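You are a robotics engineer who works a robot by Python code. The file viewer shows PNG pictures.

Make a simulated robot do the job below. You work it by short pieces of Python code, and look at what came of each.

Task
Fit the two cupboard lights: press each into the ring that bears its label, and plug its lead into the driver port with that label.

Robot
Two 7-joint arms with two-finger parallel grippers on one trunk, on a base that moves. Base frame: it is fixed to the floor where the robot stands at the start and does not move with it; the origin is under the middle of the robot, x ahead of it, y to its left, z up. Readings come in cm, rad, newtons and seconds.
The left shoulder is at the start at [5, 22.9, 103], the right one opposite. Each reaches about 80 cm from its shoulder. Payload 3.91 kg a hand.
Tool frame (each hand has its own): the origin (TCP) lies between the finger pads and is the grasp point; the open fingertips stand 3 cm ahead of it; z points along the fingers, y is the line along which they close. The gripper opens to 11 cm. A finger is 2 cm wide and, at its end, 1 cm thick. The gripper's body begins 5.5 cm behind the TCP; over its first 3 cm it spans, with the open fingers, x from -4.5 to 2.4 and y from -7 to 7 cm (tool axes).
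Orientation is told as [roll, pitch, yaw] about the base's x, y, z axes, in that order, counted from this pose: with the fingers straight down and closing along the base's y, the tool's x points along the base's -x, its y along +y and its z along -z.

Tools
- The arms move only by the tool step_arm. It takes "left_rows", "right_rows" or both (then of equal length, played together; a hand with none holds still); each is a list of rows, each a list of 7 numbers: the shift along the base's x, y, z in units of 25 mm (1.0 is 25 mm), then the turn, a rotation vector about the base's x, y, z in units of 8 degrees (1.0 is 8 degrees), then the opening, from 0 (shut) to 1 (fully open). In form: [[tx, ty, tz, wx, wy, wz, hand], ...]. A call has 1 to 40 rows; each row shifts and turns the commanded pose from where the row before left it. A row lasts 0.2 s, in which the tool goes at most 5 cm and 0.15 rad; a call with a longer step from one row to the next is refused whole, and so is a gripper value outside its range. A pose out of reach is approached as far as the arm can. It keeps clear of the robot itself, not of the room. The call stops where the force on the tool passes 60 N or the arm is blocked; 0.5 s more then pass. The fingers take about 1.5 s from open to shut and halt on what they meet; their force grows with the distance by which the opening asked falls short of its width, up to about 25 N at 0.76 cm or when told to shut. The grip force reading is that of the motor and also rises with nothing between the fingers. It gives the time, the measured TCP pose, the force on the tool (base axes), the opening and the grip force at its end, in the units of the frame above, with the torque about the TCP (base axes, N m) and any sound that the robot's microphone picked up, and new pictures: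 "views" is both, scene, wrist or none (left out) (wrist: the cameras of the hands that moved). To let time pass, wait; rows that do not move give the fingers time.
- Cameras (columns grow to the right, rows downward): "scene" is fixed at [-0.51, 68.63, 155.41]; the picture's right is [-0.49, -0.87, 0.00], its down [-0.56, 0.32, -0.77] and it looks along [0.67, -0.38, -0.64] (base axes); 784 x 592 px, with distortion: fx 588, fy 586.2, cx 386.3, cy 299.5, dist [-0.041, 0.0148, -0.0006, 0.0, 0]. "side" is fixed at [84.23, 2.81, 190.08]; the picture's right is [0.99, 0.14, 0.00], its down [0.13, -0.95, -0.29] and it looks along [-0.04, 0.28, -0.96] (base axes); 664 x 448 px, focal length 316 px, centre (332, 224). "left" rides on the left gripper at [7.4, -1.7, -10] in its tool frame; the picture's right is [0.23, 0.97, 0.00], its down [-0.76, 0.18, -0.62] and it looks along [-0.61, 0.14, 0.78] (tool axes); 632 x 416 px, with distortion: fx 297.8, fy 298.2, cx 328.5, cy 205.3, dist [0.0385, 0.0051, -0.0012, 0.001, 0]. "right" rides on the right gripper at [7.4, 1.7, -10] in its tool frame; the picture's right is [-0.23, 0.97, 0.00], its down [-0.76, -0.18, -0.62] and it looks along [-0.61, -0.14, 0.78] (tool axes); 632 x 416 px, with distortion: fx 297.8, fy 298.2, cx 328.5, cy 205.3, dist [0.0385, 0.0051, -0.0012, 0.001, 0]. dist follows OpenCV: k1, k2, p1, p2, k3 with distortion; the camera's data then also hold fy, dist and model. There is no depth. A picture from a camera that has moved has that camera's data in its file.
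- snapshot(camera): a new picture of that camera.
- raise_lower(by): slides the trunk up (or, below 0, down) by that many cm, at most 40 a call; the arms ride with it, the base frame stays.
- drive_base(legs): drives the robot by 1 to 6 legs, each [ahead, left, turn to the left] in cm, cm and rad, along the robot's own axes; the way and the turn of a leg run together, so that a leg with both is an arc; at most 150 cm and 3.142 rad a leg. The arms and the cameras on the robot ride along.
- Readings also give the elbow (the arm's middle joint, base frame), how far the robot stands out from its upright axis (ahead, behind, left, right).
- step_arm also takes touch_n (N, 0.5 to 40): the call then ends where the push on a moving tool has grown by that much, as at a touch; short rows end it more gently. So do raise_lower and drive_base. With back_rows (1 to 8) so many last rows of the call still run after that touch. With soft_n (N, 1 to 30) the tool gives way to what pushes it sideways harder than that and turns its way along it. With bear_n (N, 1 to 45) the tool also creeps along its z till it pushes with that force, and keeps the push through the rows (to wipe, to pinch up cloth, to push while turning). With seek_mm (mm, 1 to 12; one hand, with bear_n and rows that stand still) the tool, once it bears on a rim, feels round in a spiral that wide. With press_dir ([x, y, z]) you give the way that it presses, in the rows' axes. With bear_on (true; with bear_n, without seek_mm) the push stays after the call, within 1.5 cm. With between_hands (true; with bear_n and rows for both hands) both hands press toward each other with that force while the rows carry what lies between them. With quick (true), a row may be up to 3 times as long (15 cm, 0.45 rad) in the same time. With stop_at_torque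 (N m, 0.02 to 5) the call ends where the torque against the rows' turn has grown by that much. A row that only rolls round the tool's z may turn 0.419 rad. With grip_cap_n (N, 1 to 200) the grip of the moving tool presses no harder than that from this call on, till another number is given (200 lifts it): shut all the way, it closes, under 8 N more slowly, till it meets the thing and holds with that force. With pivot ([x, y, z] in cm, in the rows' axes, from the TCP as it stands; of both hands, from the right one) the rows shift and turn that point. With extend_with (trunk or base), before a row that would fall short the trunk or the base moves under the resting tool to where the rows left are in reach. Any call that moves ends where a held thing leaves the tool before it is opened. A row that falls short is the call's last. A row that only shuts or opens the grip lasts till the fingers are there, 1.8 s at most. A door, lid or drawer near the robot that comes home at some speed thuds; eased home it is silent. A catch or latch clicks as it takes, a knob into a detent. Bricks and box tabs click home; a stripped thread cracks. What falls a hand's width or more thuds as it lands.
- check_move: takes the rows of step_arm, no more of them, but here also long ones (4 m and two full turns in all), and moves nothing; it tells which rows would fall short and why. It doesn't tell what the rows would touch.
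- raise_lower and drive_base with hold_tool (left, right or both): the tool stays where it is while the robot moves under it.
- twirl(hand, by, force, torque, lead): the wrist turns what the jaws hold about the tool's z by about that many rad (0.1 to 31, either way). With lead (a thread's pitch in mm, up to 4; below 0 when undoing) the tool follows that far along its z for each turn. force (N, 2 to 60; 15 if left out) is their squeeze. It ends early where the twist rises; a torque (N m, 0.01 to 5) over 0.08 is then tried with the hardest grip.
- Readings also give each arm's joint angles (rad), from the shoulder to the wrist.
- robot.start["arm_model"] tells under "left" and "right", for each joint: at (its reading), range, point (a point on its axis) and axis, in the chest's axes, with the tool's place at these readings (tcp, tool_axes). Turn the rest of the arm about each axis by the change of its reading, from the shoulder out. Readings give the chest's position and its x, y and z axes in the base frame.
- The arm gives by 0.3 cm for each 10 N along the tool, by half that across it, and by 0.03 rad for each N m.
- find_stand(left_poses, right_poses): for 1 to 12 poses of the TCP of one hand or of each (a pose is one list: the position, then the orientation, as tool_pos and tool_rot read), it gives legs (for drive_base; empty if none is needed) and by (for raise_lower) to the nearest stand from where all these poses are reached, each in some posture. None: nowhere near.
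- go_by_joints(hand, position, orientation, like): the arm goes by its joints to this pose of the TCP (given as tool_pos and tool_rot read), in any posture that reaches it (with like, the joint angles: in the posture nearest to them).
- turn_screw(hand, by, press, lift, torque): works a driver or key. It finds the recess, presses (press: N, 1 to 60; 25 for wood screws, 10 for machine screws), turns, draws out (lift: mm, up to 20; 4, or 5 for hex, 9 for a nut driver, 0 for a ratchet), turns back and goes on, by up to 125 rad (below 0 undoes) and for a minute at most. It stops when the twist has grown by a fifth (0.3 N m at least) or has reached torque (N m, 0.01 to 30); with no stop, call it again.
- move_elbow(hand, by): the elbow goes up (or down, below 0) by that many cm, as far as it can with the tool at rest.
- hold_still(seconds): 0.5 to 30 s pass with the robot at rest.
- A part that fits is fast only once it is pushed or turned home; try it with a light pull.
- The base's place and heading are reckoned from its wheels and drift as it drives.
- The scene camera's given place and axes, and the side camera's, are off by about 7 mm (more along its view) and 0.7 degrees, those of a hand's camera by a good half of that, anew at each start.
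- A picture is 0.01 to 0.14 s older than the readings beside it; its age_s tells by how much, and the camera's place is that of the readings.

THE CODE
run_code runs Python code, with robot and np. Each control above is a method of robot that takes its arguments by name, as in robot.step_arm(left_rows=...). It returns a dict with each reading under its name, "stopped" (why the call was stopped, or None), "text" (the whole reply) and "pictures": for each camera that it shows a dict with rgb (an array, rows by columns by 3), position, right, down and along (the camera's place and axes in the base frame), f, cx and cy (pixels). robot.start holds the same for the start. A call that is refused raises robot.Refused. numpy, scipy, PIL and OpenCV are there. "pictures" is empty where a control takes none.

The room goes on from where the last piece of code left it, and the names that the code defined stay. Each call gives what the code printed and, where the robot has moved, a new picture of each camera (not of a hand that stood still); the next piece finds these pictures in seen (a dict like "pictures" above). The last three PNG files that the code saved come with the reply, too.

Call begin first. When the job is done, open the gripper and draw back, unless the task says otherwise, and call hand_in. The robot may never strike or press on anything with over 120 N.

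Request:
begin()

```text
The code runs in /workdir/runs/start0.
clock: 0.0
left_tool_pos: [33.51, 36.41, 108.54]
left_tool_rot: [-0.002, 0.001, 0.0]
left_force: [0.1, 0.1, 0.9]
left_moment: [-0.02, -0.03, -0.02]
left_opening: 11.01
left_gripper_force: 0.1
left_joint angles: [0.028, 2.183, 0.377, 1.847, 2.283, -1.73, 0.449]
left_elbow: [6.09, 47.94, 121.25]
right_tool_pos: [35.18, 2.95, 109.66]
right_tool_rot: [0.001, -0.001, 0.0]
right_force: [0.3, 0.5, 1.1]
right_moment: [-0.04, 0.02, 0.02]
right_opening: 10.99
right_gripper_force: 0.1
right_joint angles: [1.998, 0.11, -1.223, 1.506, -1.138, 1.957, -1.581]
right_elbow: [33.15, -24.49, 116.34]
trunk travel left (down, up): [-25.0, 25.3]
robot x, y, heading: [0.41, -0.2, -0.001]
stands out: [40.4, 29.5, 55.1, 30.7]
chest position: [-0.05, -0.09, 103.08]
chest axes: [[1.0, 0.0, 0.0], [0.0, 1.0, 0.0], [0.0, 0.0, 1.0]]
at 0 s; pictures: scene, right, left, side
```

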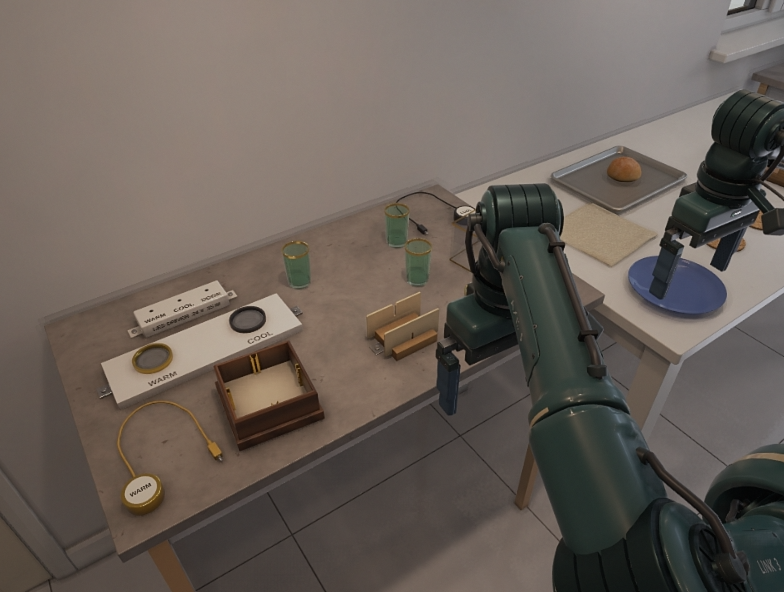

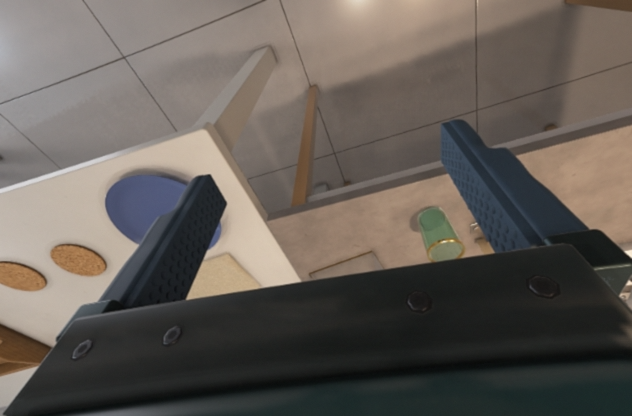

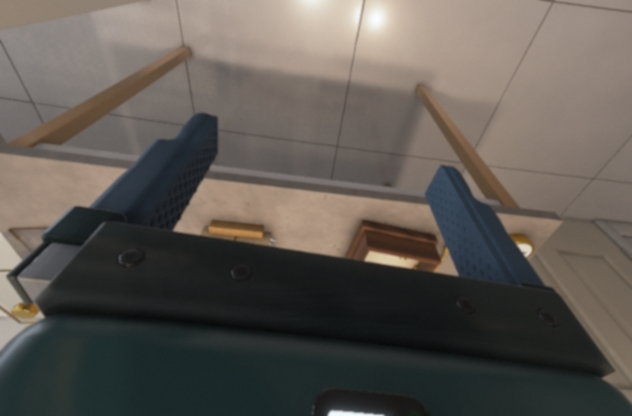

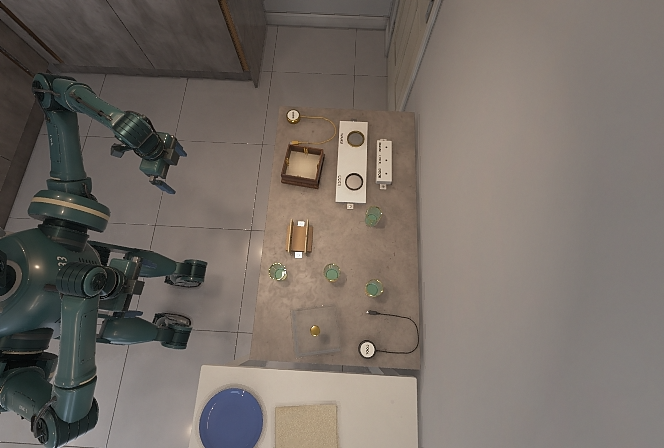

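```python
from PIL import Image
import cv2, json
print(robot.start.keys())
P=robot.start['pictures']
for k,v in P.items():
    print(k,{a:b for a,b in v.items() if a!='rgb'})
def crop(p,box,s,name):
    im=Image.fromarray(np.asarray(p['rgb']).astype(np.uint8)).crop(box)
    im=im.resize((int(im.width*s),int(im.height*s)),Image.LANCZOS); im.save(name)
crop(P['scene'],(70,250,350,540),4,'a.png')
crop(P['side'],(240,90,440,380),4,'b.png')
crop(P['scene'],(340,160,540,380),4,'c.png')
print(robot.start['arm_model'])
```

```text
dict_keys(['stopped', 'text', 'clock', 'left_tool_pos', 'left_tool_rot', 'left_force', 'left_moment', 'left_opening', 'left_gripper_force', 'left_joint angles', 'left_elbow', 'right_tool_pos', 'right_tool_rot', 'right_force', 'right_moment', 'right_opening', 'right_gripper_force', 'right_joint angles', 'right_elbow', 'trunk travel left (down, up)', 'robot x, y, heading', 'stands out', 'chest position', 'chest axes', 'pictures', 'arm_model'])
scene {'position': array([ -0.51,  68.63, 155.41]), 'right': array([-0.4945, -0.8692,  0.    ]), 'down': array([-0.5569,  0.3168, -0.7678]), 'along': array([ 0.6674, -0.3797, -0.6407]), 'f': 588.0, 'cx': 386.3, 'cy': 299.5, 'fy': 586.2, 'dist': array([-0.041 ,  0.0148, -0.0006,  0.    ,  0.    ]), 'model': 'radial', 'age_s': 0.059}
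right {'position': array([ 27.7 ,   4.76, 119.5 ]), 'right': array([2.267e-01, 9.740e-01, 7.000e-04]), 'down': array([ 0.7622, -0.1778,  0.6225]), 'along': array([ 0.6065, -0.1405, -0.7826]), 'f': 297.8, 'cx': 328.5, 'cy': 205.3, 'fy': 298.2, 'dist': array([ 0.0385,  0.0051, -0.0012,  0.001 ,  0.    ]), 'model': 'radial', 'age_s': 0.055}
left {'position': array([ 26.17,  34.71, 118.58]), 'right': array([-0.2284,  0.9736, -0.003 ]), 'down': array([0.7613, 0.1806, 0.6229]), 'along': array([ 0.6069,  0.14  , -0.7823]), 'f': 297.8, 'cx': 328.5, 'cy': 205.3, 'fy': 298.2, 'dist': array([ 0.0385,  0.0051, -0.0012,  0.001 ,  0.    ]), 'model': 'radial', 'age_s': 0.053}
side {'position': array([ 84.23,   2.81, 190.08]), 'right': array([0.9908, 0.1357, 0.    ]), 'down': array([ 0.13  , -0.9492, -0.2864]), 'along': array([-0.0389,  0.2838, -0.9581]), 'f': 316.3, 'cx': 332.0, 'cy': 224.0, 'age_s': 0.087}
{'left': {'at': [0.0288, 2.18411, 0.37751, 1.84638, 2.28237, -1.72945, 0.44785], 'range': [[-1.15192, 2.96706], [-0.40143, 2.56563], [-2.56563, 2.56563], [0.03491, 2.51327], [-2.86234, 2.86234], [-2.00713, 2.00713], [-3.00197, 3.00197]], 'point': [[5.0, 16.46, 0.0], [5.0, 22.9, 0.0], [4.85, 30.51, 5.35], [6.33, 47.83, 18.49], [15.34, 45.19, 21.3], [33.51, 36.49, 24.55], [33.51, 36.47, 19.05]], 'axis': [[0.0, -1.0, 0.0], [0.9996, 0.0, 0.0287], [0.0165, -0.8178, -0.5753], [0.3903, 0.535, -0.7493], [-0.8903, 0.4266, -0.1592], [-0.4325, -0.9016, 0.0024], [0.0, 0.0027, 1.0]], 'slides': [False, False, False, False, False, False, False], 'tcp': [33.51, 36.43, 5.55], 'tool_axes': [[-1.0, -0.0007, 0.0], [-0.0007, 1.0, -0.0027], [0.0, -0.0027, -1.0]]}, 'right': {'at': [1.9984, 0.10961, -1.22417, 1.50622, -1.13708, 1.95739, -1.58214], 'range': [[-1.15192, 2.96706], [-0.40143, 2.56563], [-2.56563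, 2.56563], [0.03491, 2.51327], [-2.86234, 2.86234], [-2.00713, 2.00713], [-3.00197, 3.00197]], 'point': [[5.0, -16.46, 0.0], [5.0, -22.9, 0.0], [13.41, -23.92, 3.83], [32.94, -24.42, 13.48], [34.86, -15.87, 17.89], [35.09, 3.02, 25.59], [35.09, 3.02, 20.09]], 'axis': [[0.0, -1.0, 0.0], [0.4147, 0.0, -0.9099], [0.9045, -0.1094, 0.4122], [-0.4239, -0.3376, 0.8404], [0.0112, 0.9259, 0.3776], [-0.9999, 0.012, 0.0004], [-0.0004, 0.0007, -1.0]], 'slides': [False, False, False, False, False, False, False], 'tcp': [35.09, 3.03, 6.59], 'tool_axes': [[-1.0, 0.0007, 0.0004], [0.0007, 1.0, 0.0007], [-0.0004, 0.0007, -1.0]]}}
at 0 s; pictures: a.png, b.png, c.png
```

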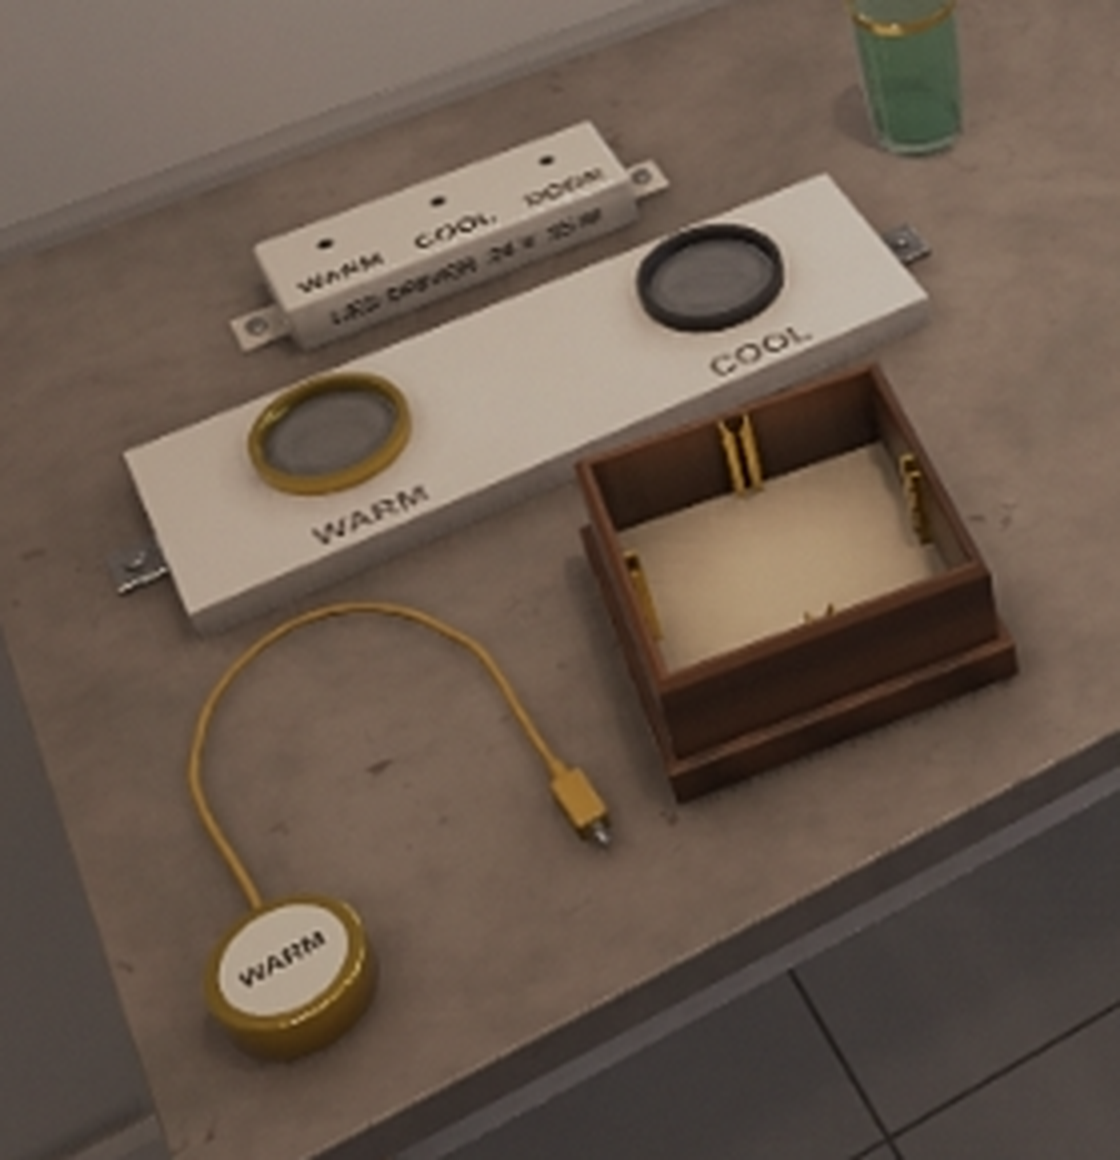

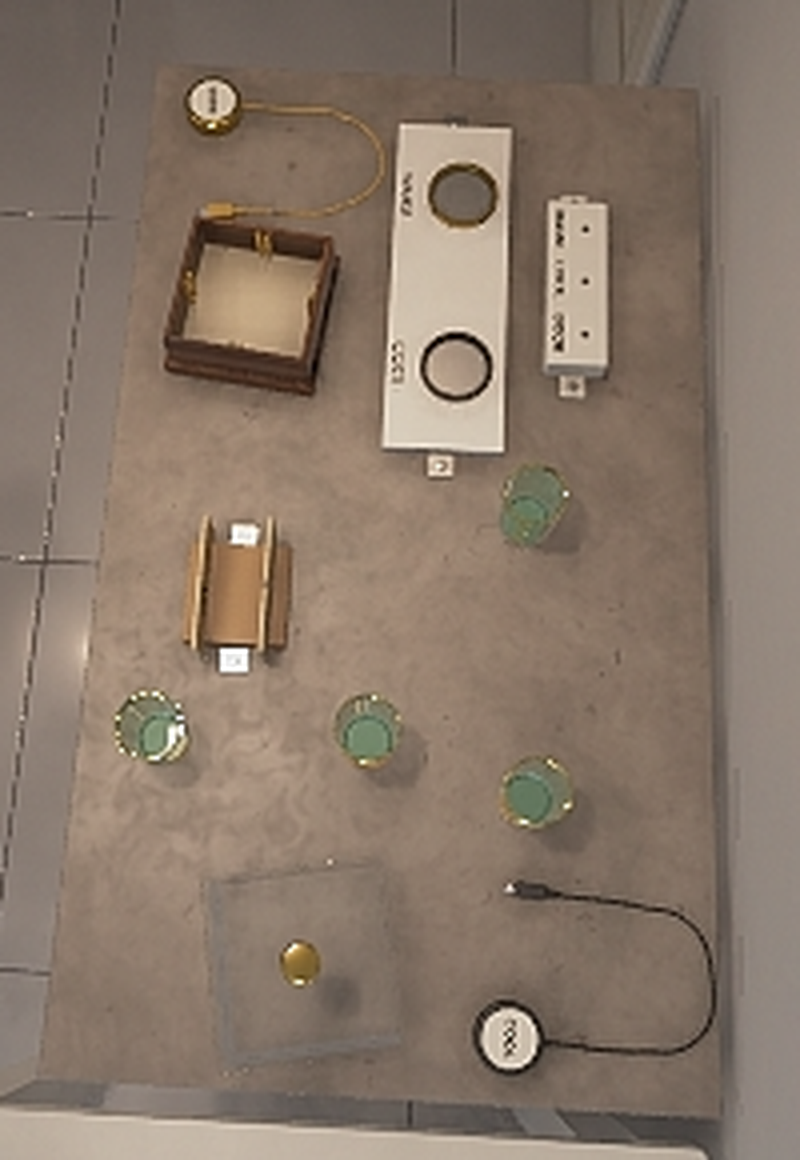

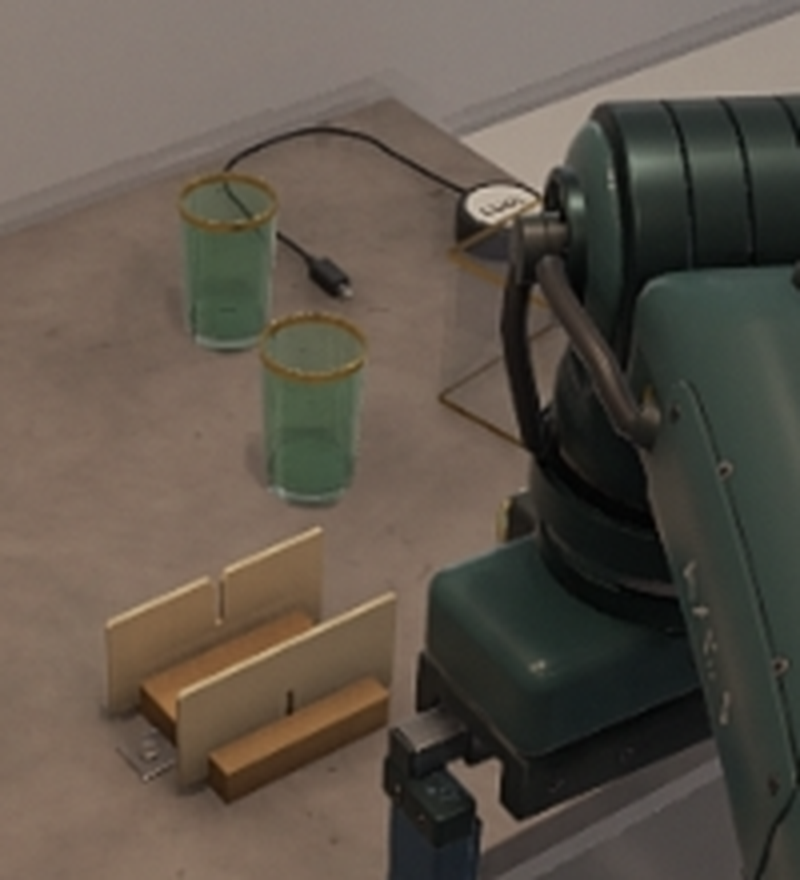

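```python
def ray(p,u,v):
    K=np.array([[p['f'],0,p['cx']],[0,p.get('fy',p['f']),p['cy']],[0,0,1.]])
    d=np.array(p.get('dist',np.zeros(5)),float)
    x,y=cv2.undistortPoints(np.array([[[u,v]]],float),K,d)[0,0]
    r=x*np.array(p['right'])+y*np.array(p['down'])+np.array(p['along'])
    return np.array(p['position'],float), r/np.linalg.norm(r)
def onz(p,u,v,z):
    o,r=ray(p,u,v); return o+r*(z-o[2])/r[2]
def tri(obs):
    A=np.zeros((3,3));b=np.zeros(3);rs=[]
    for p,u,v in obs:
        o,r=ray(p,u,v);M=np.eye(3)-np.outer(r,r);A+=M;b+=M@o;rs.append((o,M))
    x=np.linalg.solve(A,b)
    return x,[round(float(np.linalg.norm(M@(x-o))),2) for o,M in rs]
def proj(p,X):
    X=np.atleast_2d(np.array(X,float))-np.array(p['position'])
    c=np.stack([X@p['right'],X@p['down'],X@p['along']],1)
    K=np.array([[p['f'],0,p['cx']],[0,p.get('fy',p['f']),p['cy']],[0,0,1.]])
    d=np.array(p.get('dist',np.zeros(5)),float)
    return cv2.projectPoints(c,np.zeros(3),np.zeros(3),K,d)[0][:,0]
np.set_printoptions(precision=2,suppress=True,linewidth=160)
S=lambda u,v:(P['scene'],70+u/4-.375,250+v/4-.375)
S2=lambda u,v:(P['scene'],340+u/4-.375,160+v/4-.375)
T=lambda u,v:(P['side'],240+u/4-.375,90+v/4-.375)
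pts={'warm':[S(283,958),T(212,99)],'wplug':[S(580,797),T(219,210)],'wring':[S(329,430),T(463,194)],'cring':[S(710,273),T(457,365)],
'pW':[S(325,244),T(586,229)],'pC':[S(437,201),T(586,281)],'pD':[S(546,160),T(585,334)],
'panelFL':[S(191,615),T(400,124)],'panelBL':[S(123,453),T(514,127)],'panelFR':[S(928,295),T(384,449)],'panelBR':[S(828,174),T(504,452)],
'cool':[S2(502,205),T(508,1037)],'cplug':[S2(328,275),T(535,890)],'g1':[S2(228,200),T(538,791)],'g2':[S2(315,345),T(369,727)],
'g0':[(P['scene'],295,249),T(537,495)],'boxBL':[S(578,465),T(334,238)],'boxFL':[S(664,684),T(198,218)],'boxFR':[S(988,570),T(165,343)],
'tabFL':[(P['scene'],118,555),T(160,68)],'tabBL':[(P['scene'],45,322),T(697,90)],'tabBR':[S2(395,98),T(720,1115)]}
for k,o in pts.items(): print(k,*tri(o))
```

```text
warm [57.71 77.01 81.61] [0.98, 0.98]
wplug [60.21 65.52 80.43] [0.97, 0.97]
wring [83.67 69.49 81.88] [1.04, 1.04]
cring [85.08 51.38 82.12] [1.11, 1.11]
pW [95.71 66.82 82.61] [1.07, 1.07]
pC [96.16 61.31 82.67] [1.07, 1.07]
pD [96.5  55.78 82.8 ] [1.1, 1.1]
panelFL [76.57 76.98 81.02] [1.07, 1.07]
panelBL [87.79 77.96 81.11] [1.19, 1.19]
panelFR [79.43 42.69 81.19] [1.05, 1.05]
panelBR [90.25 43.62 81.4 ] [1.23, 1.23]
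cool [95.5  -5.88 82.62] [1.37, 1.37]
cplug [96.69  5.55 80.8 ] [1.47, 1.47]
g1 [95.35 12.93 88.76] [1.26, 1.26]
g2 [81.44 16.12 88.58] [1.3, 1.3]
g0 [93.06 37.59 88.33] [1.11, 1.11]
boxBL [72.32 60.97 85.57] [1.07, 1.07]
boxFL [59.52 61.48 85.56] [0.95, 0.95]
boxFR [58.69 48.58 85.52] [0.96, 0.96]
tabFL [51.06 82.16 78.58] [0.88, 0.88]
tabBL [105.79  85.61  80.13] [1.02, 1.02]
tabBR [112.88  -9.69  80.54] [1.61, 1.61]
at 0 s; pictures: none, as the robot has not moved
```

```python
sd=P['side'];sc=P['scene']
print('white corner',tri([(sd,201,366),(sc,683,355)]))
print('brown FR',onz(sd,249,361,79),onz(sc,604,295,79),tri([(sd,249,361),(sc,604,295)]))
print('wheel front',onz(sd,207,272,8),onz(sd,191,335,8))
print('leg',onz(sc,521,505,0))
print('glass3',onz(sd,277,271,88),'cover knob',onz(sd,315,330,90))
for uv in [(264,12),(262,85),(240,80),(100,74),(390,30),(388,110)]: print(uv,onz(sd,*uv,0))
crop(sd,(0,0,300,448),2.5,'a.png')
crop(sc,(400,100,784,592),2.2,'b.png')
for nm,l,r in [('warm',[[57.7,77,82,0,0,0],[83.7,69.5,83,0,0,0]],None),('cool',None,[[95.5,-6,82,0,0,0],[95.5,-6,125,0,0,0]]),('coolL',[[95.5,-6,82,0,0,0],[95.5,-6,125,0,0,0]],None),('cring',None,[[85,51,83,0,0,0]])]:
    try:
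        kw={}
        if l: kw['left_poses']=l
        if r: kw['right_poses']=r
        print(nm,robot.find_stand(**kw))
    except Exception as e: print(nm,e)
```

```text
white corner (array([ 41.32, -19.46,  74.48]), [1.63, 1.63])
brown FR [ 59.33 -13.92  79.  ] [ 58.18 -16.31  79.  ] (array([ 58.51, -14.76,  79.32]), [1.22, 1.22])
wheel front [ 9.56 18.47  8.  ] [  9.42 -16.08   8.  ]
leg [ 60.26 -11.19   0.  ]
glass3 [64.66 14.97 88.  ] cover knob [79.62 -1.14 90.  ]
(264, 12) [  0.11 223.82   0.  ]
(262, 85) [ 12.22 156.04   0.  ]
(240, 80) [ -4.48 158.16   0.  ]
(100, 74) [-107.01  149.46    0.  ]
(390, 30) [ 99.55 219.23   0.  ]
(388, 110) [104.17 147.32   0.  ]
warm {'stopped': None, 'text': 'legs: [[37.5, 22.5, 0.0]]\nby: 0.0', 'legs': [[37.5, 22.5, 0.0]], 'by': 0.0, 'pictures': {}}
cool {'stopped': None, 'text': 'legs: [[37.5, 15.0, 0.0], [0.0, 0.0, 0.262]]\nby: 10.0', 'legs': [[37.5, 15.0, 0.0], [0.0, 0.0, 0.262]], 'by': 10.0, 'pictures': {}}
coolL {'stopped': None, 'text': 'legs: [[30.0, 15.0, 0.0], [0.0, 0.0, -1.571]]\nby: 20.0', 'legs': [[30.0, 15.0, 0.0], [0.0, 0.0, -1.571]], 'by': 20.0, 'pictures': {}}
cring {'stopped': None, 'text': 'legs: [[37.5, 45.0, 0.0], [0.0, 0.0, 0.262]]\nby: 0.0', 'legs': [[37.5, 45.0, 0.0], [0.0, 0.0, 0.262]], 'by': 0.0, 'pictures': {}}
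at 0 s; pictures: scene, side, a.png, b.png
```

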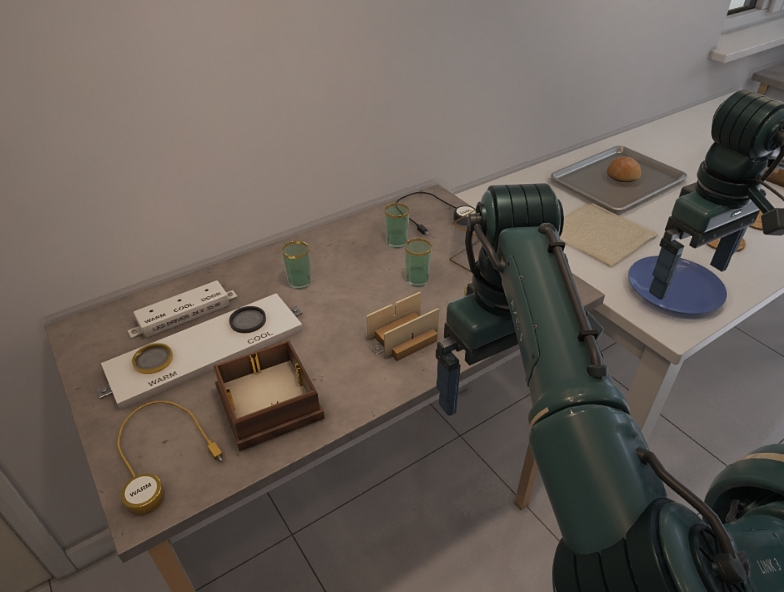

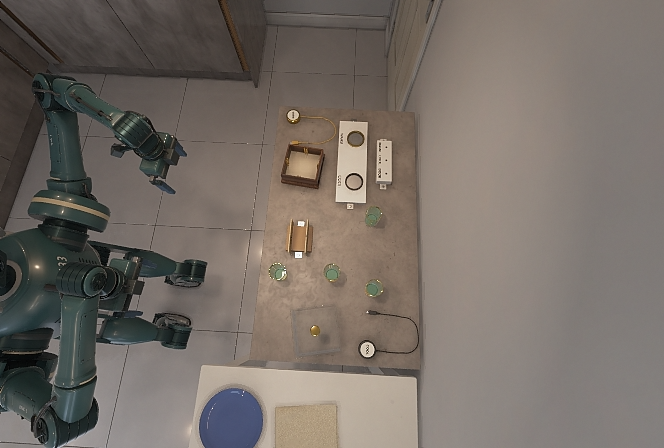

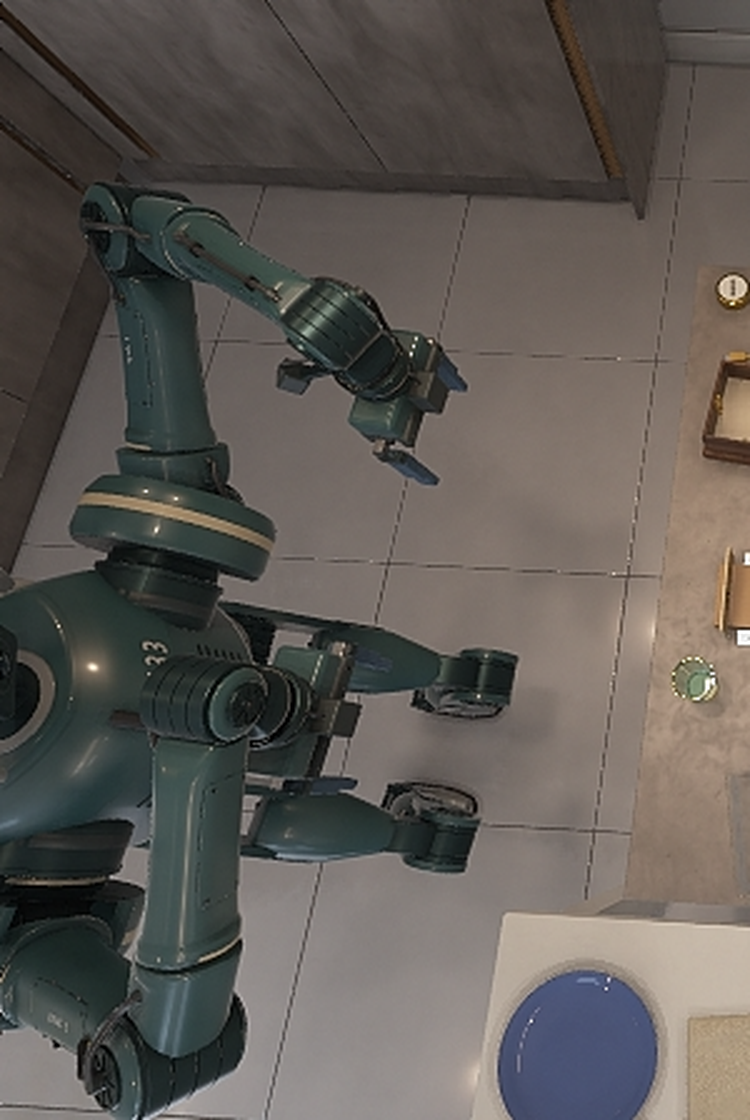

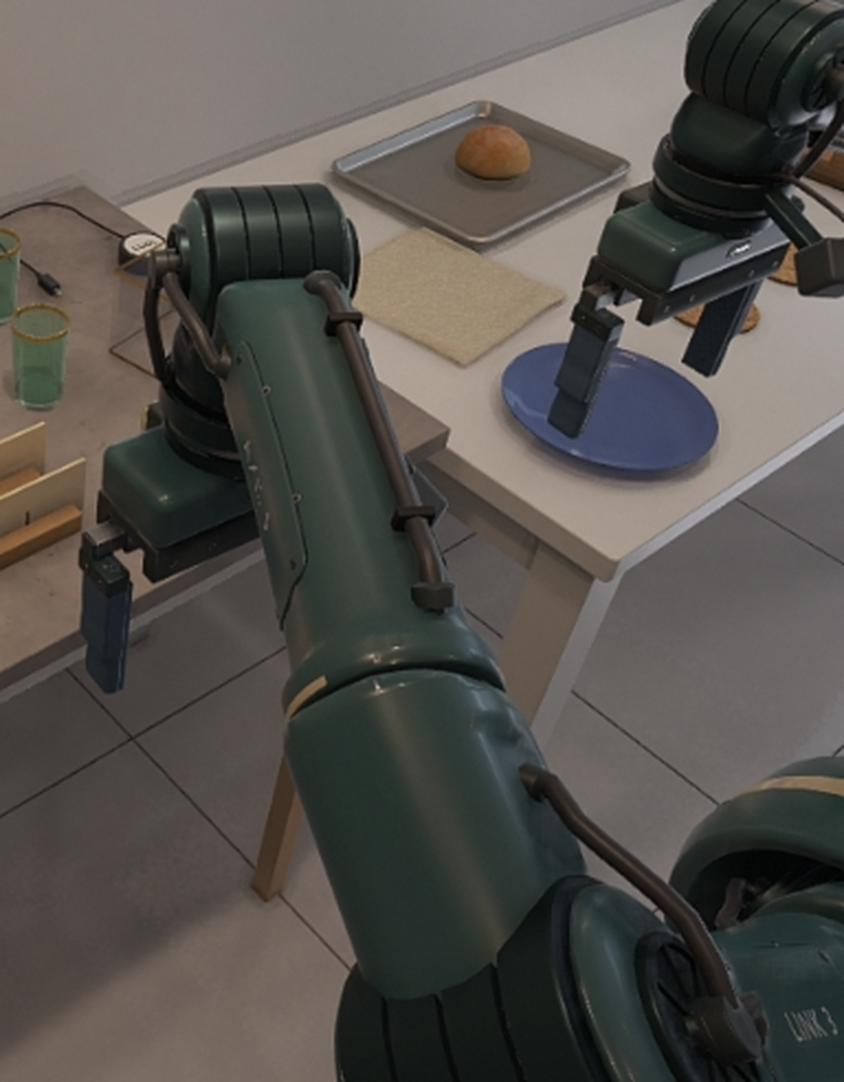

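```python
from scipy.spatial.transform import Rotation as Ro
R0=np.diag([-1.,1,-1])
def rpy2R(r): return Ro.from_euler('xyz',r).as_matrix()@R0
def R2rpy(R): return Ro.from_matrix(R@R0.T).as_euler('xyz')
st=dict(robot.start)
OP={'left':1.0,'right':1.0}
def upd(r):
    for k,v in r.items():
        if k not in('pictures',): st[k]=v
    return r
def pose(h): return np.array(st[h+'_tool_pos'],float), rpy2R(st[h+'_tool_rot'])
def show(h=None):
    for hh in ([h] if h else ['left','right']):
        print(hh,'pos',st[hh+'_tool_pos'],'rpy',np.round(np.degrees(st[hh+'_tool_rot']),1),'F',st[hh+'_force'],'M',st[hh+'_moment'],'op',st[hh+'_opening'],'gf',st[hh+'_gripper_force'],'\n   q',st[hh+'_joint angles'],'elb',st[hh+'_elbow'])
    print('   stopped:',st['stopped'],'base',st['robot x, y, heading'],'chest',st['chest position'],'t',st['clock'])
def mkrows(p0,Ra,p1,Rb,op,v=2.0,w=0.08,n=None):
    d=np.array(p1,float)-p0; rv=Ro.from_matrix(Rb@Ra.T).as_rotvec()
    if n is None: n=int(max(1,np.ceil(np.linalg.norm(d)/v),np.ceil(np.linalg.norm(rv)/w)))
    return [list(map(float,list(d/n/2.5)+list(np.degrees(rv)/n/8)+[op]))]*n
def step(h,rows,**kw):
    r=None
    for i in range(0,len(rows),40):
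        r=upd(robot.step_arm(**{h+'_rows':rows[i:i+40]},**kw))
        OP[h]=rows[min(i+39,len(rows)-1)][6]
        if r['stopped']: print('STOP',r['stopped']);break
    return r
def go(h,p=None,R=None,op=None,v=2.0,w=0.08,**kw):
    p0,Ra=pose(h)
    return step(h,mkrows(p0,Ra,p0 if p is None else p,Ra if R is None else R,OP[h] if op is None else op,v,w),**kw)
def chk(h,wps):
    p0,Ra=pose(h);rows=[]
    for p,R in wps:
        rows+=mkrows(p0,Ra,p,R,OP[h],n=max(1,min(8,40//len(wps))));p0,Ra=np.array(p,float),R
    return robot.check_move(**{h+'_rows':rows})['text']
def D(*a): return rpy2R(np.radians(a))
r=upd(robot.drive_base(legs=[[10,42,0],[22,0,0]]))
print(r['text'])
```

```text
clock: 5.8
left_tool_pos: [65.52, 77.95, 108.51]
left_tool_rot: [-0.001, 0.002, -0.002]
left_force: [-0.3, -0.6, -0.5]
left_moment: [0.02, 0.0, -0.01]
left_opening: 11.01
left_gripper_force: 0.1
left_joint angles: [0.028, 2.185, 0.377, 1.847, 2.283, -1.73, 0.449]
left_elbow: [38.27, 89.51, 121.32]
right_tool_pos: [66.89, 44.56, 109.58]
right_tool_rot: [0.0, 0.001, -0.006]
right_force: [0.8, -0.1, 0.1]
right_moment: [-0.01, 0.01, -0.01]
right_opening: 10.99
right_gripper_force: 0.1
right_joint angles: [1.998, 0.11, -1.223, 1.506, -1.138, 1.957, -1.581]
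right_elbow: [64.92, 16.98, 116.21]
trunk travel left (down, up): [-25.0, 25.3]
robot x, y, heading: [31.57, 41.44, -0.003]
stands out: [40.4, 29.5, 55.1, 30.6]
chest position: [31.83, 41.59, 103.08]
chest axes: [[1.0, -0.0043, -0.0003], [0.0043, 1.0, 0.0], [0.0003, 0.0, 1.0]]
at 6 s; pictures: scene, right, left, side
```

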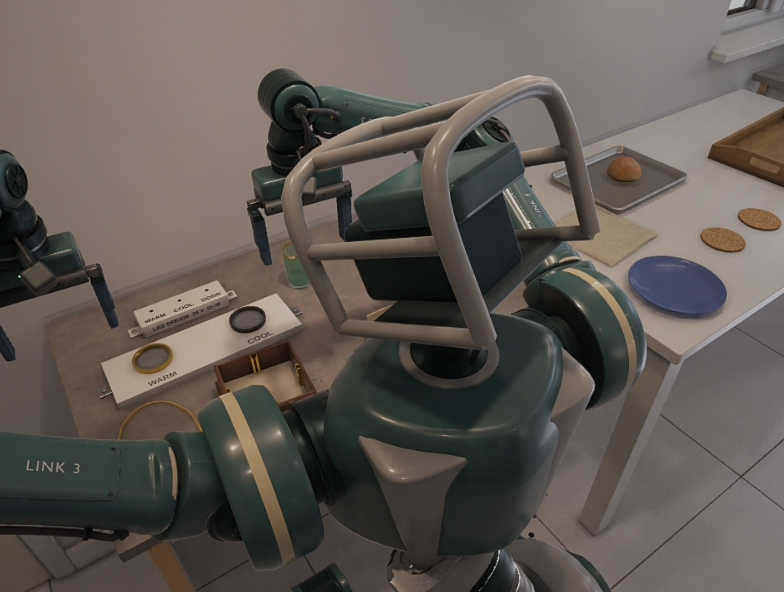

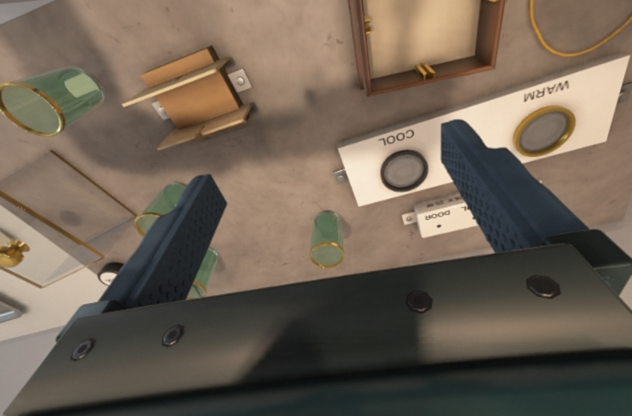

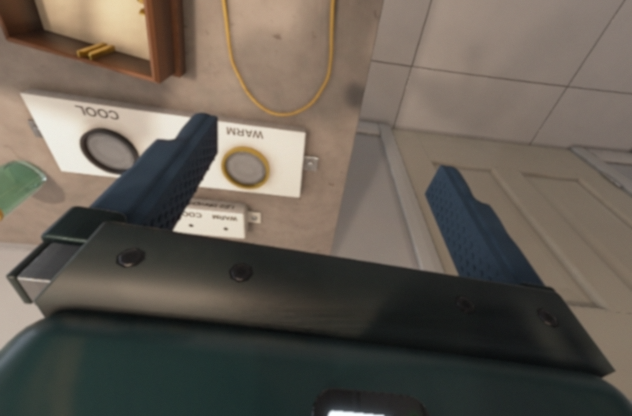

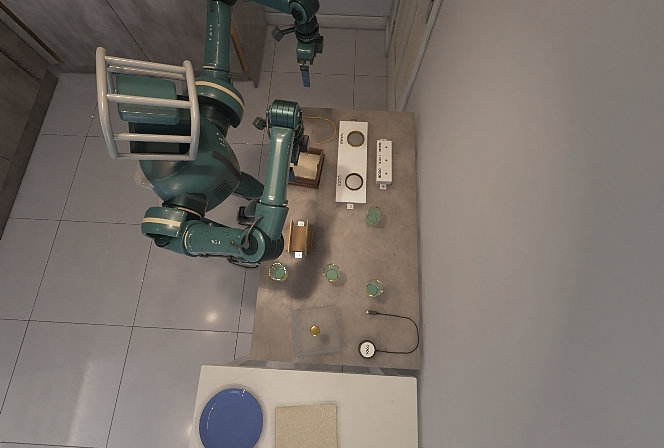

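```python
V={}
def snap(c,name=None):
    r=robot.snapshot(camera=c); p=r['pictures'][c]
    p=dict(p); 
    if c in('left','right'): p['tcp']=pose(c)
    if name: V[name]=p
    return p
def save(p,name,s=2,box=None,rot=False):
    im=Image.fromarray(np.asarray(p['rgb']).astype(np.uint8))
    if box: im=im.crop(box)
    im=im.resize((int(im.width*s),int(im.height*s)),Image.BICUBIC)
    im.save(name)
V['L0']=dict(seen['left'],tcp=pose('left'));V['R0']=dict(seen['right'],tcp=pose('right'))
print(chk('left',[([56,72,96],D(0,0,0))]))
go('left',[56,72,96],D(0,0,0));show('left');save(snap('left','L1'),'a.png')
go('left',[57,66,92],D(0,0,0));show('left');save(snap('left','L2'),'b.png')
go('left',[55,77,91],D(0,0,0));show('left');save(snap('left','L3'),'c.png')
```

```text
every row is in reach
left pos [55.98, 71.89, 95.94] rpy [-0.1  0.1 -0.1] F [0.4, 1.2, 0.2] M [-0.03, 0.01, 0.03] op 11.01 gf 0.0 
   q [0.365, 1.909, 0.075, 2.477, 2.122, -1.587, 0.86] elb [35.38, 93.44, 113.3]
   stopped: None base [31.72, 41.9, -0.004] chest [31.87, 41.58, 103.08] t 7.9
left pos [56.42, 69.86, 94.57] rpy [-0.1  0.1 -0.1] F [0.2, -0.6, 0.0] M [-0.04, 0.0, -0.02] op 11.01 gf 0.1 
   q [0.161, 1.99, 0.211, 2.508, 2.119, -1.45, 0.916] elb [36.93, 92.64, 116.24]
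   stopped: None base [31.72, 41.9, -0.004] chest [31.87, 41.59, 103.08] t 8.8
left pos [55.17, 76.98, 90.94] rpy [-0.2  0.1 -0.1] F [-0.4, -0.4, 0.5] M [-0.02, 0.02, 0.0] op 11.01 gf 0.0 
   q [0.728, 2.04, -0.578, 2.496, 1.944, -1.415, 0.609] elb [29.56, 92.64, 113.92]
   stopped: None base [31.72, 41.9, -0.004] chest [31.88, 41.58, 103.08] t 10.4
at 10 s; pictures: scene, left, side, a.png, b.png, c.png
```

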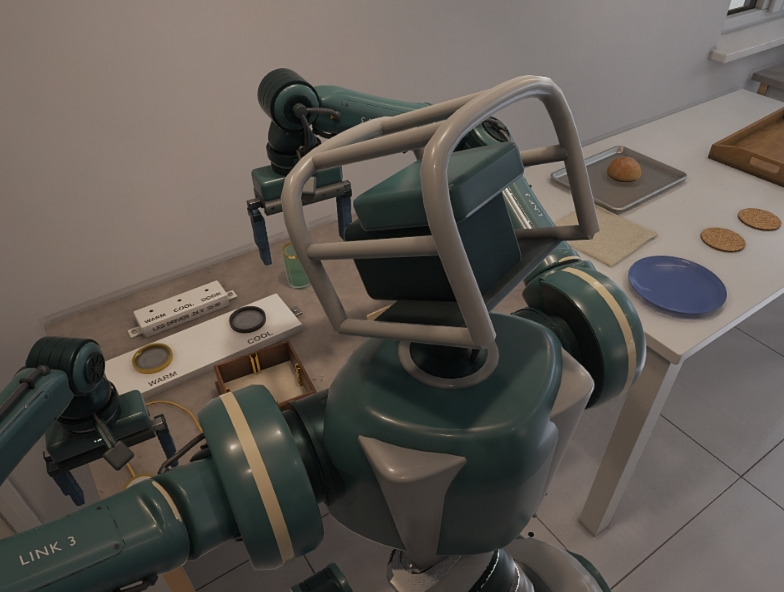

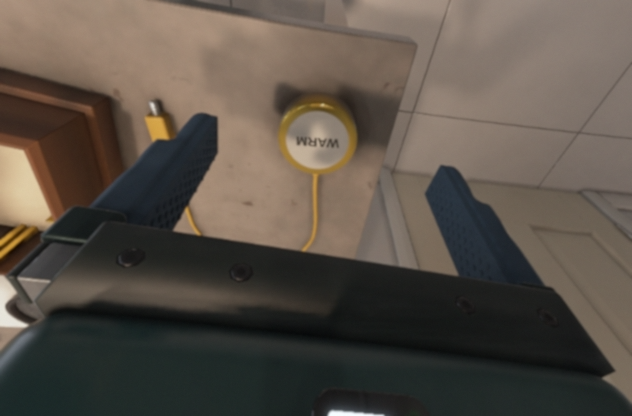

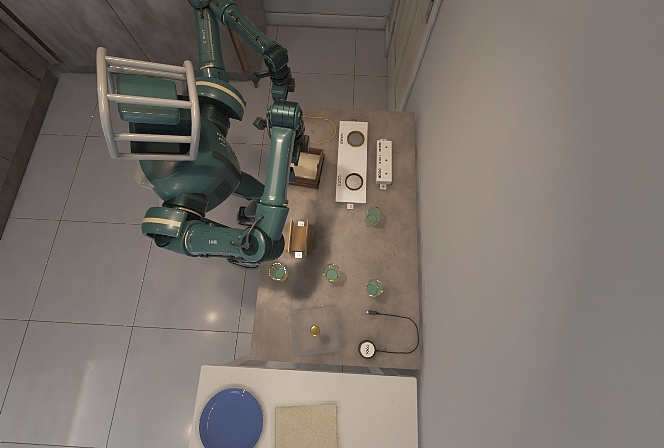

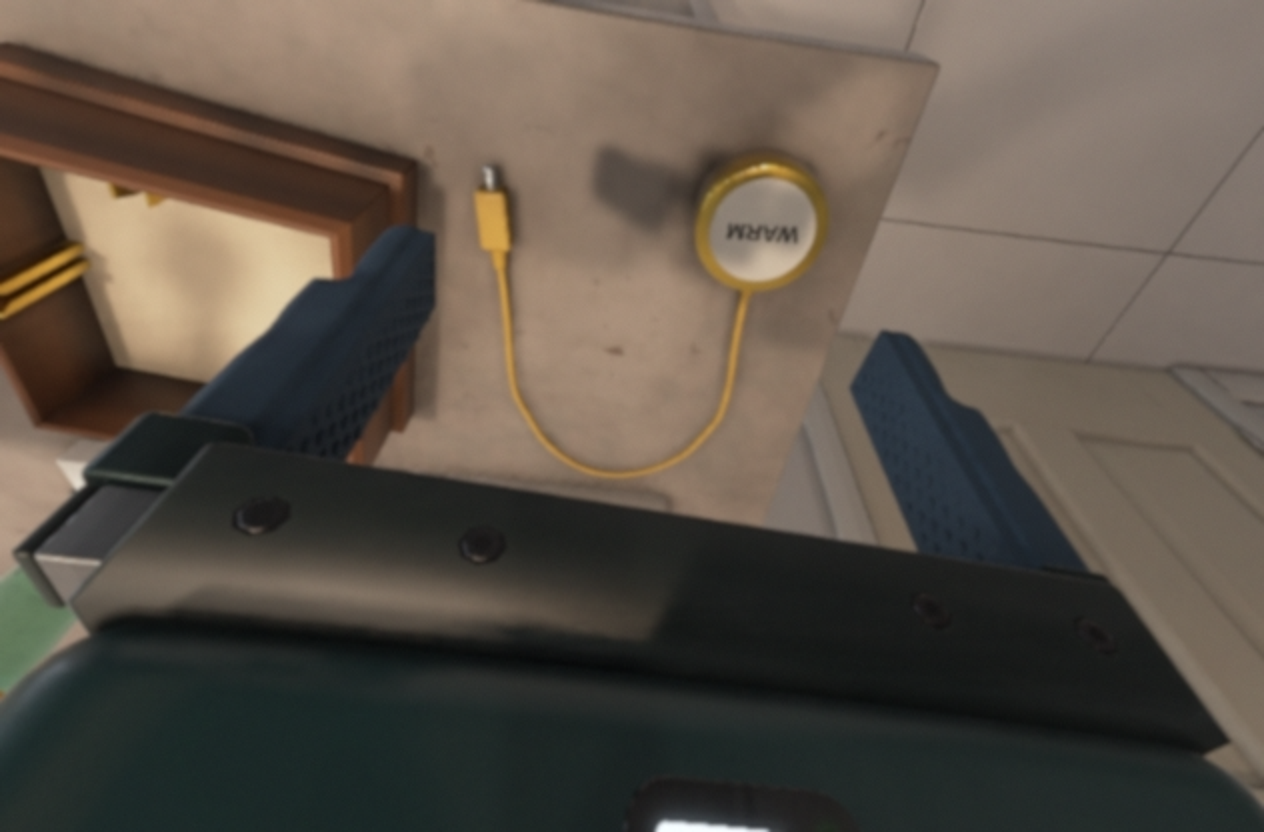

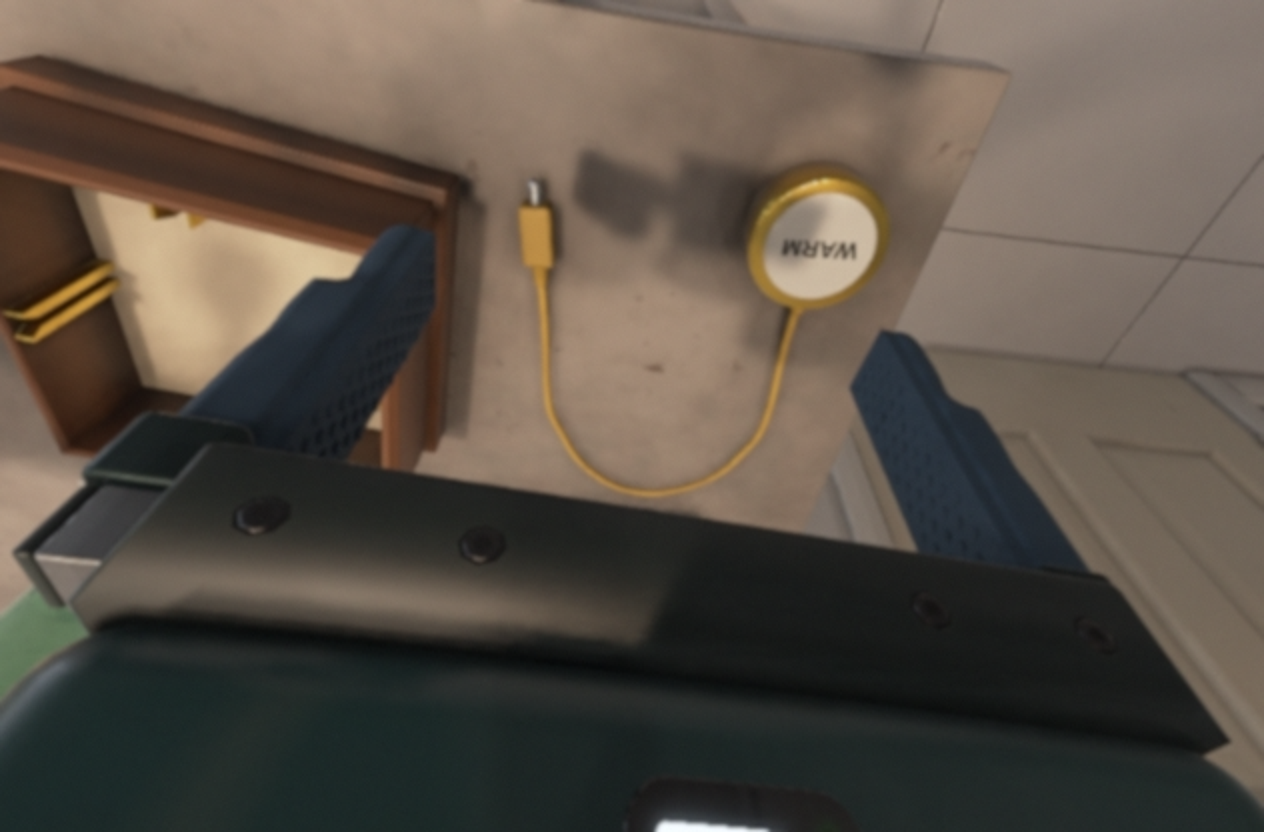

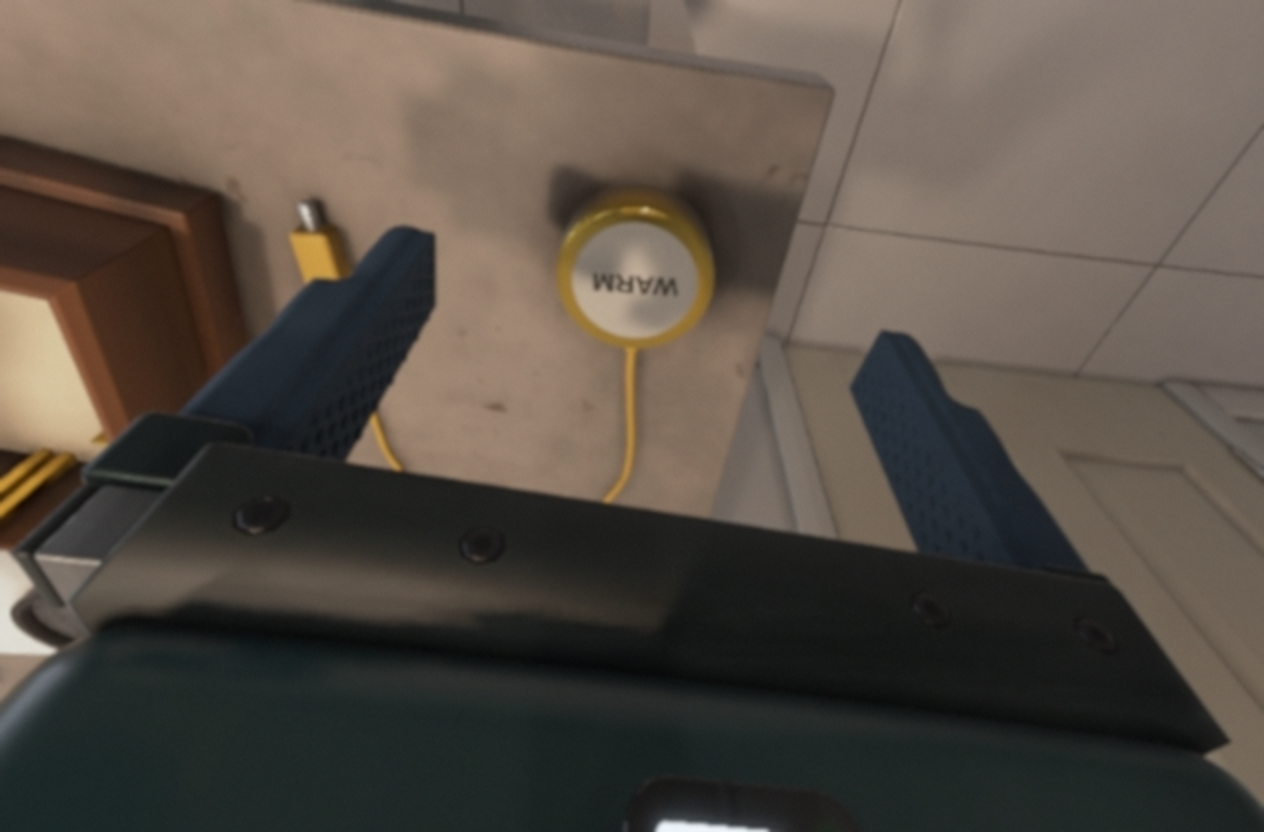

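```python
_go=go
def go(h,p=None,R=None,op=None,v=2.0,w=0.08,**kw):
    r=_go(h,p,R,op,v,w,**kw)
    pp,RR=pose(h)
    e=0 if p is None else np.linalg.norm(pp-np.array(p)); a=0 if R is None else np.degrees(Ro.from_matrix(R@RR.T).magnitude())
    if e>0.35 or a>1.2: print('SHORT',h,round(e,2),round(a,1),pp)
    return r
go('left',[62,77,98],D(0,0,0))
wps=[([78,68,96],D(0,0,0)),([86,62,95],D(0,0,0)),([84,70,95],D(0,0,-35)),([84,54,96],D(0,0,25)),([86,62,93],D(0,-20,0))]
print(chk('left',wps))
go('right',[66,30,110],D(0,0,0));show('right')
for i,(p,R) in enumerate(wps):
    go('left',p,R);snap('left','L%d'%(4+i));show('left')
def mont(names,fn,s=1.0,cols=2,box=None):
    ims=[np.asarray(V[n]['rgb']).astype(np.uint8) for n in names]
    if box: ims=[i[box[1]:box[3],box[0]:box[2]] for i in ims]
    while len(ims)%cols: ims.append(ims[0]*0)
    M=np.vstack([np.hstack(ims[i:i+cols]) for i in range(0,len(ims),cols)])
    Image.fromarray(M).resize((int(M.shape[1]*s),int(M.shape[0]*s)),Image.BICUBIC).save(fn)
mont(['L4','L5','L6','L7','L8'],'a.png',1.2,2,(0,0,632,300))
```

```text
left hand would fall short: row 30, 31, 32 (row 30: joint 1, 2 at its end (1 is at the shoulder); short by 1.1 cm and 0.07 rad; another posture of the arm reaches the last pose; with extend_with the robot looks for a place from which the rows are in reach)
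right pos [65.99, 29.9, 110.08] rpy [ 0.3 -0.1 -0.2] F [-0.8, -0.1, -0.6] M [0.03, -0.02, 0.0] op 10.99 gf 0.0 
   q [2.276, 0.604, -1.539, 1.812, -0.885, 1.824, -1.833] elb [56.91, 2.56, 120.26]
   stopped: None base [31.72, 41.89, -0.004] chest [31.86, 41.56, 103.05] t 13.8
left pos [77.83, 68.09, 96.03] rpy [-0.1  0.2 -0.3] F [0.9, -0.1, -0.6] M [0.01, -0.01, 0.0] op 11.01 gf 0.0 
   q [-0.691, 2.398, 0.724, 1.717, 2.162, -1.36, 0.635] elb [53.42, 84.38, 120.35]
   stopped: None base [31.72, 41.9, -0.004] chest [31.93, 41.56, 103.09] t 16.2
left pos [86.07, 61.89, 95.06] rpy [ 0.1 -0.5 -0.1] F [0.0, -0.5, -0.1] M [0.0, 0.01, -0.03] op 11.01 gf 0.0 
   q [-1.141, 2.56, 1.23, 1.337, 1.934, -1.562, 0.698] elb [61.93, 79.58, 113.32]
   stopped: None base [31.72, 41.9, -0.004] chest [31.92, 41.52, 102.86] t 18.0
left pos [84.03, 70.08, 94.94] rpy [ -0.2   0.2 -34.7] F [-0.4, -0.3, 0.2] M [-0.01, 0.0, 0.01] op 11.01 gf 0.0 
   q [-1.016, 2.381, 1.052, 1.431, 1.977, -1.522, -0.047] elb [57.68, 84.35, 114.82]
   stopped: None base [31.72, 41.9, -0.004] chest [31.96, 41.58, 103.15] t 20.0
SHORT left 5.29 19.0 [84.06 59.28 95.66]
left pos [84.06, 59.28, 95.66] rpy [-0.1 -0.2  6. ] F [0.4, 0.1, 0.8] M [0.01, 0.05, 0.01] op 11.01 gf 0.1 
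   q [-1.15, 2.562, 1.299, 1.433, 1.918, -1.585, 0.916] elb [61.54, 79.88, 113.66]
   stopped: None base [31.72, 41.9, -0.004] chest [31.9, 41.54, 102.94] t 22.2
left pos [85.85, 61.96, 92.99] rpy [  0.  -19.9  -0.1] F [-0.5, -0.6, 0.3] M [-0.02, 0.0, -0.03] op 11.01 gf 0.1 
   q [-1.007, 2.438, 1.047, 1.698, 1.695, -1.175, 0.93] elb [58.55, 83.23, 115.37]
   stopped: None base [31.72, 41.9, -0.004] chest [31.9, 41.54, 102.98] t 23.6
at 24 s; pictures: scene, right, left, side, a.png
```

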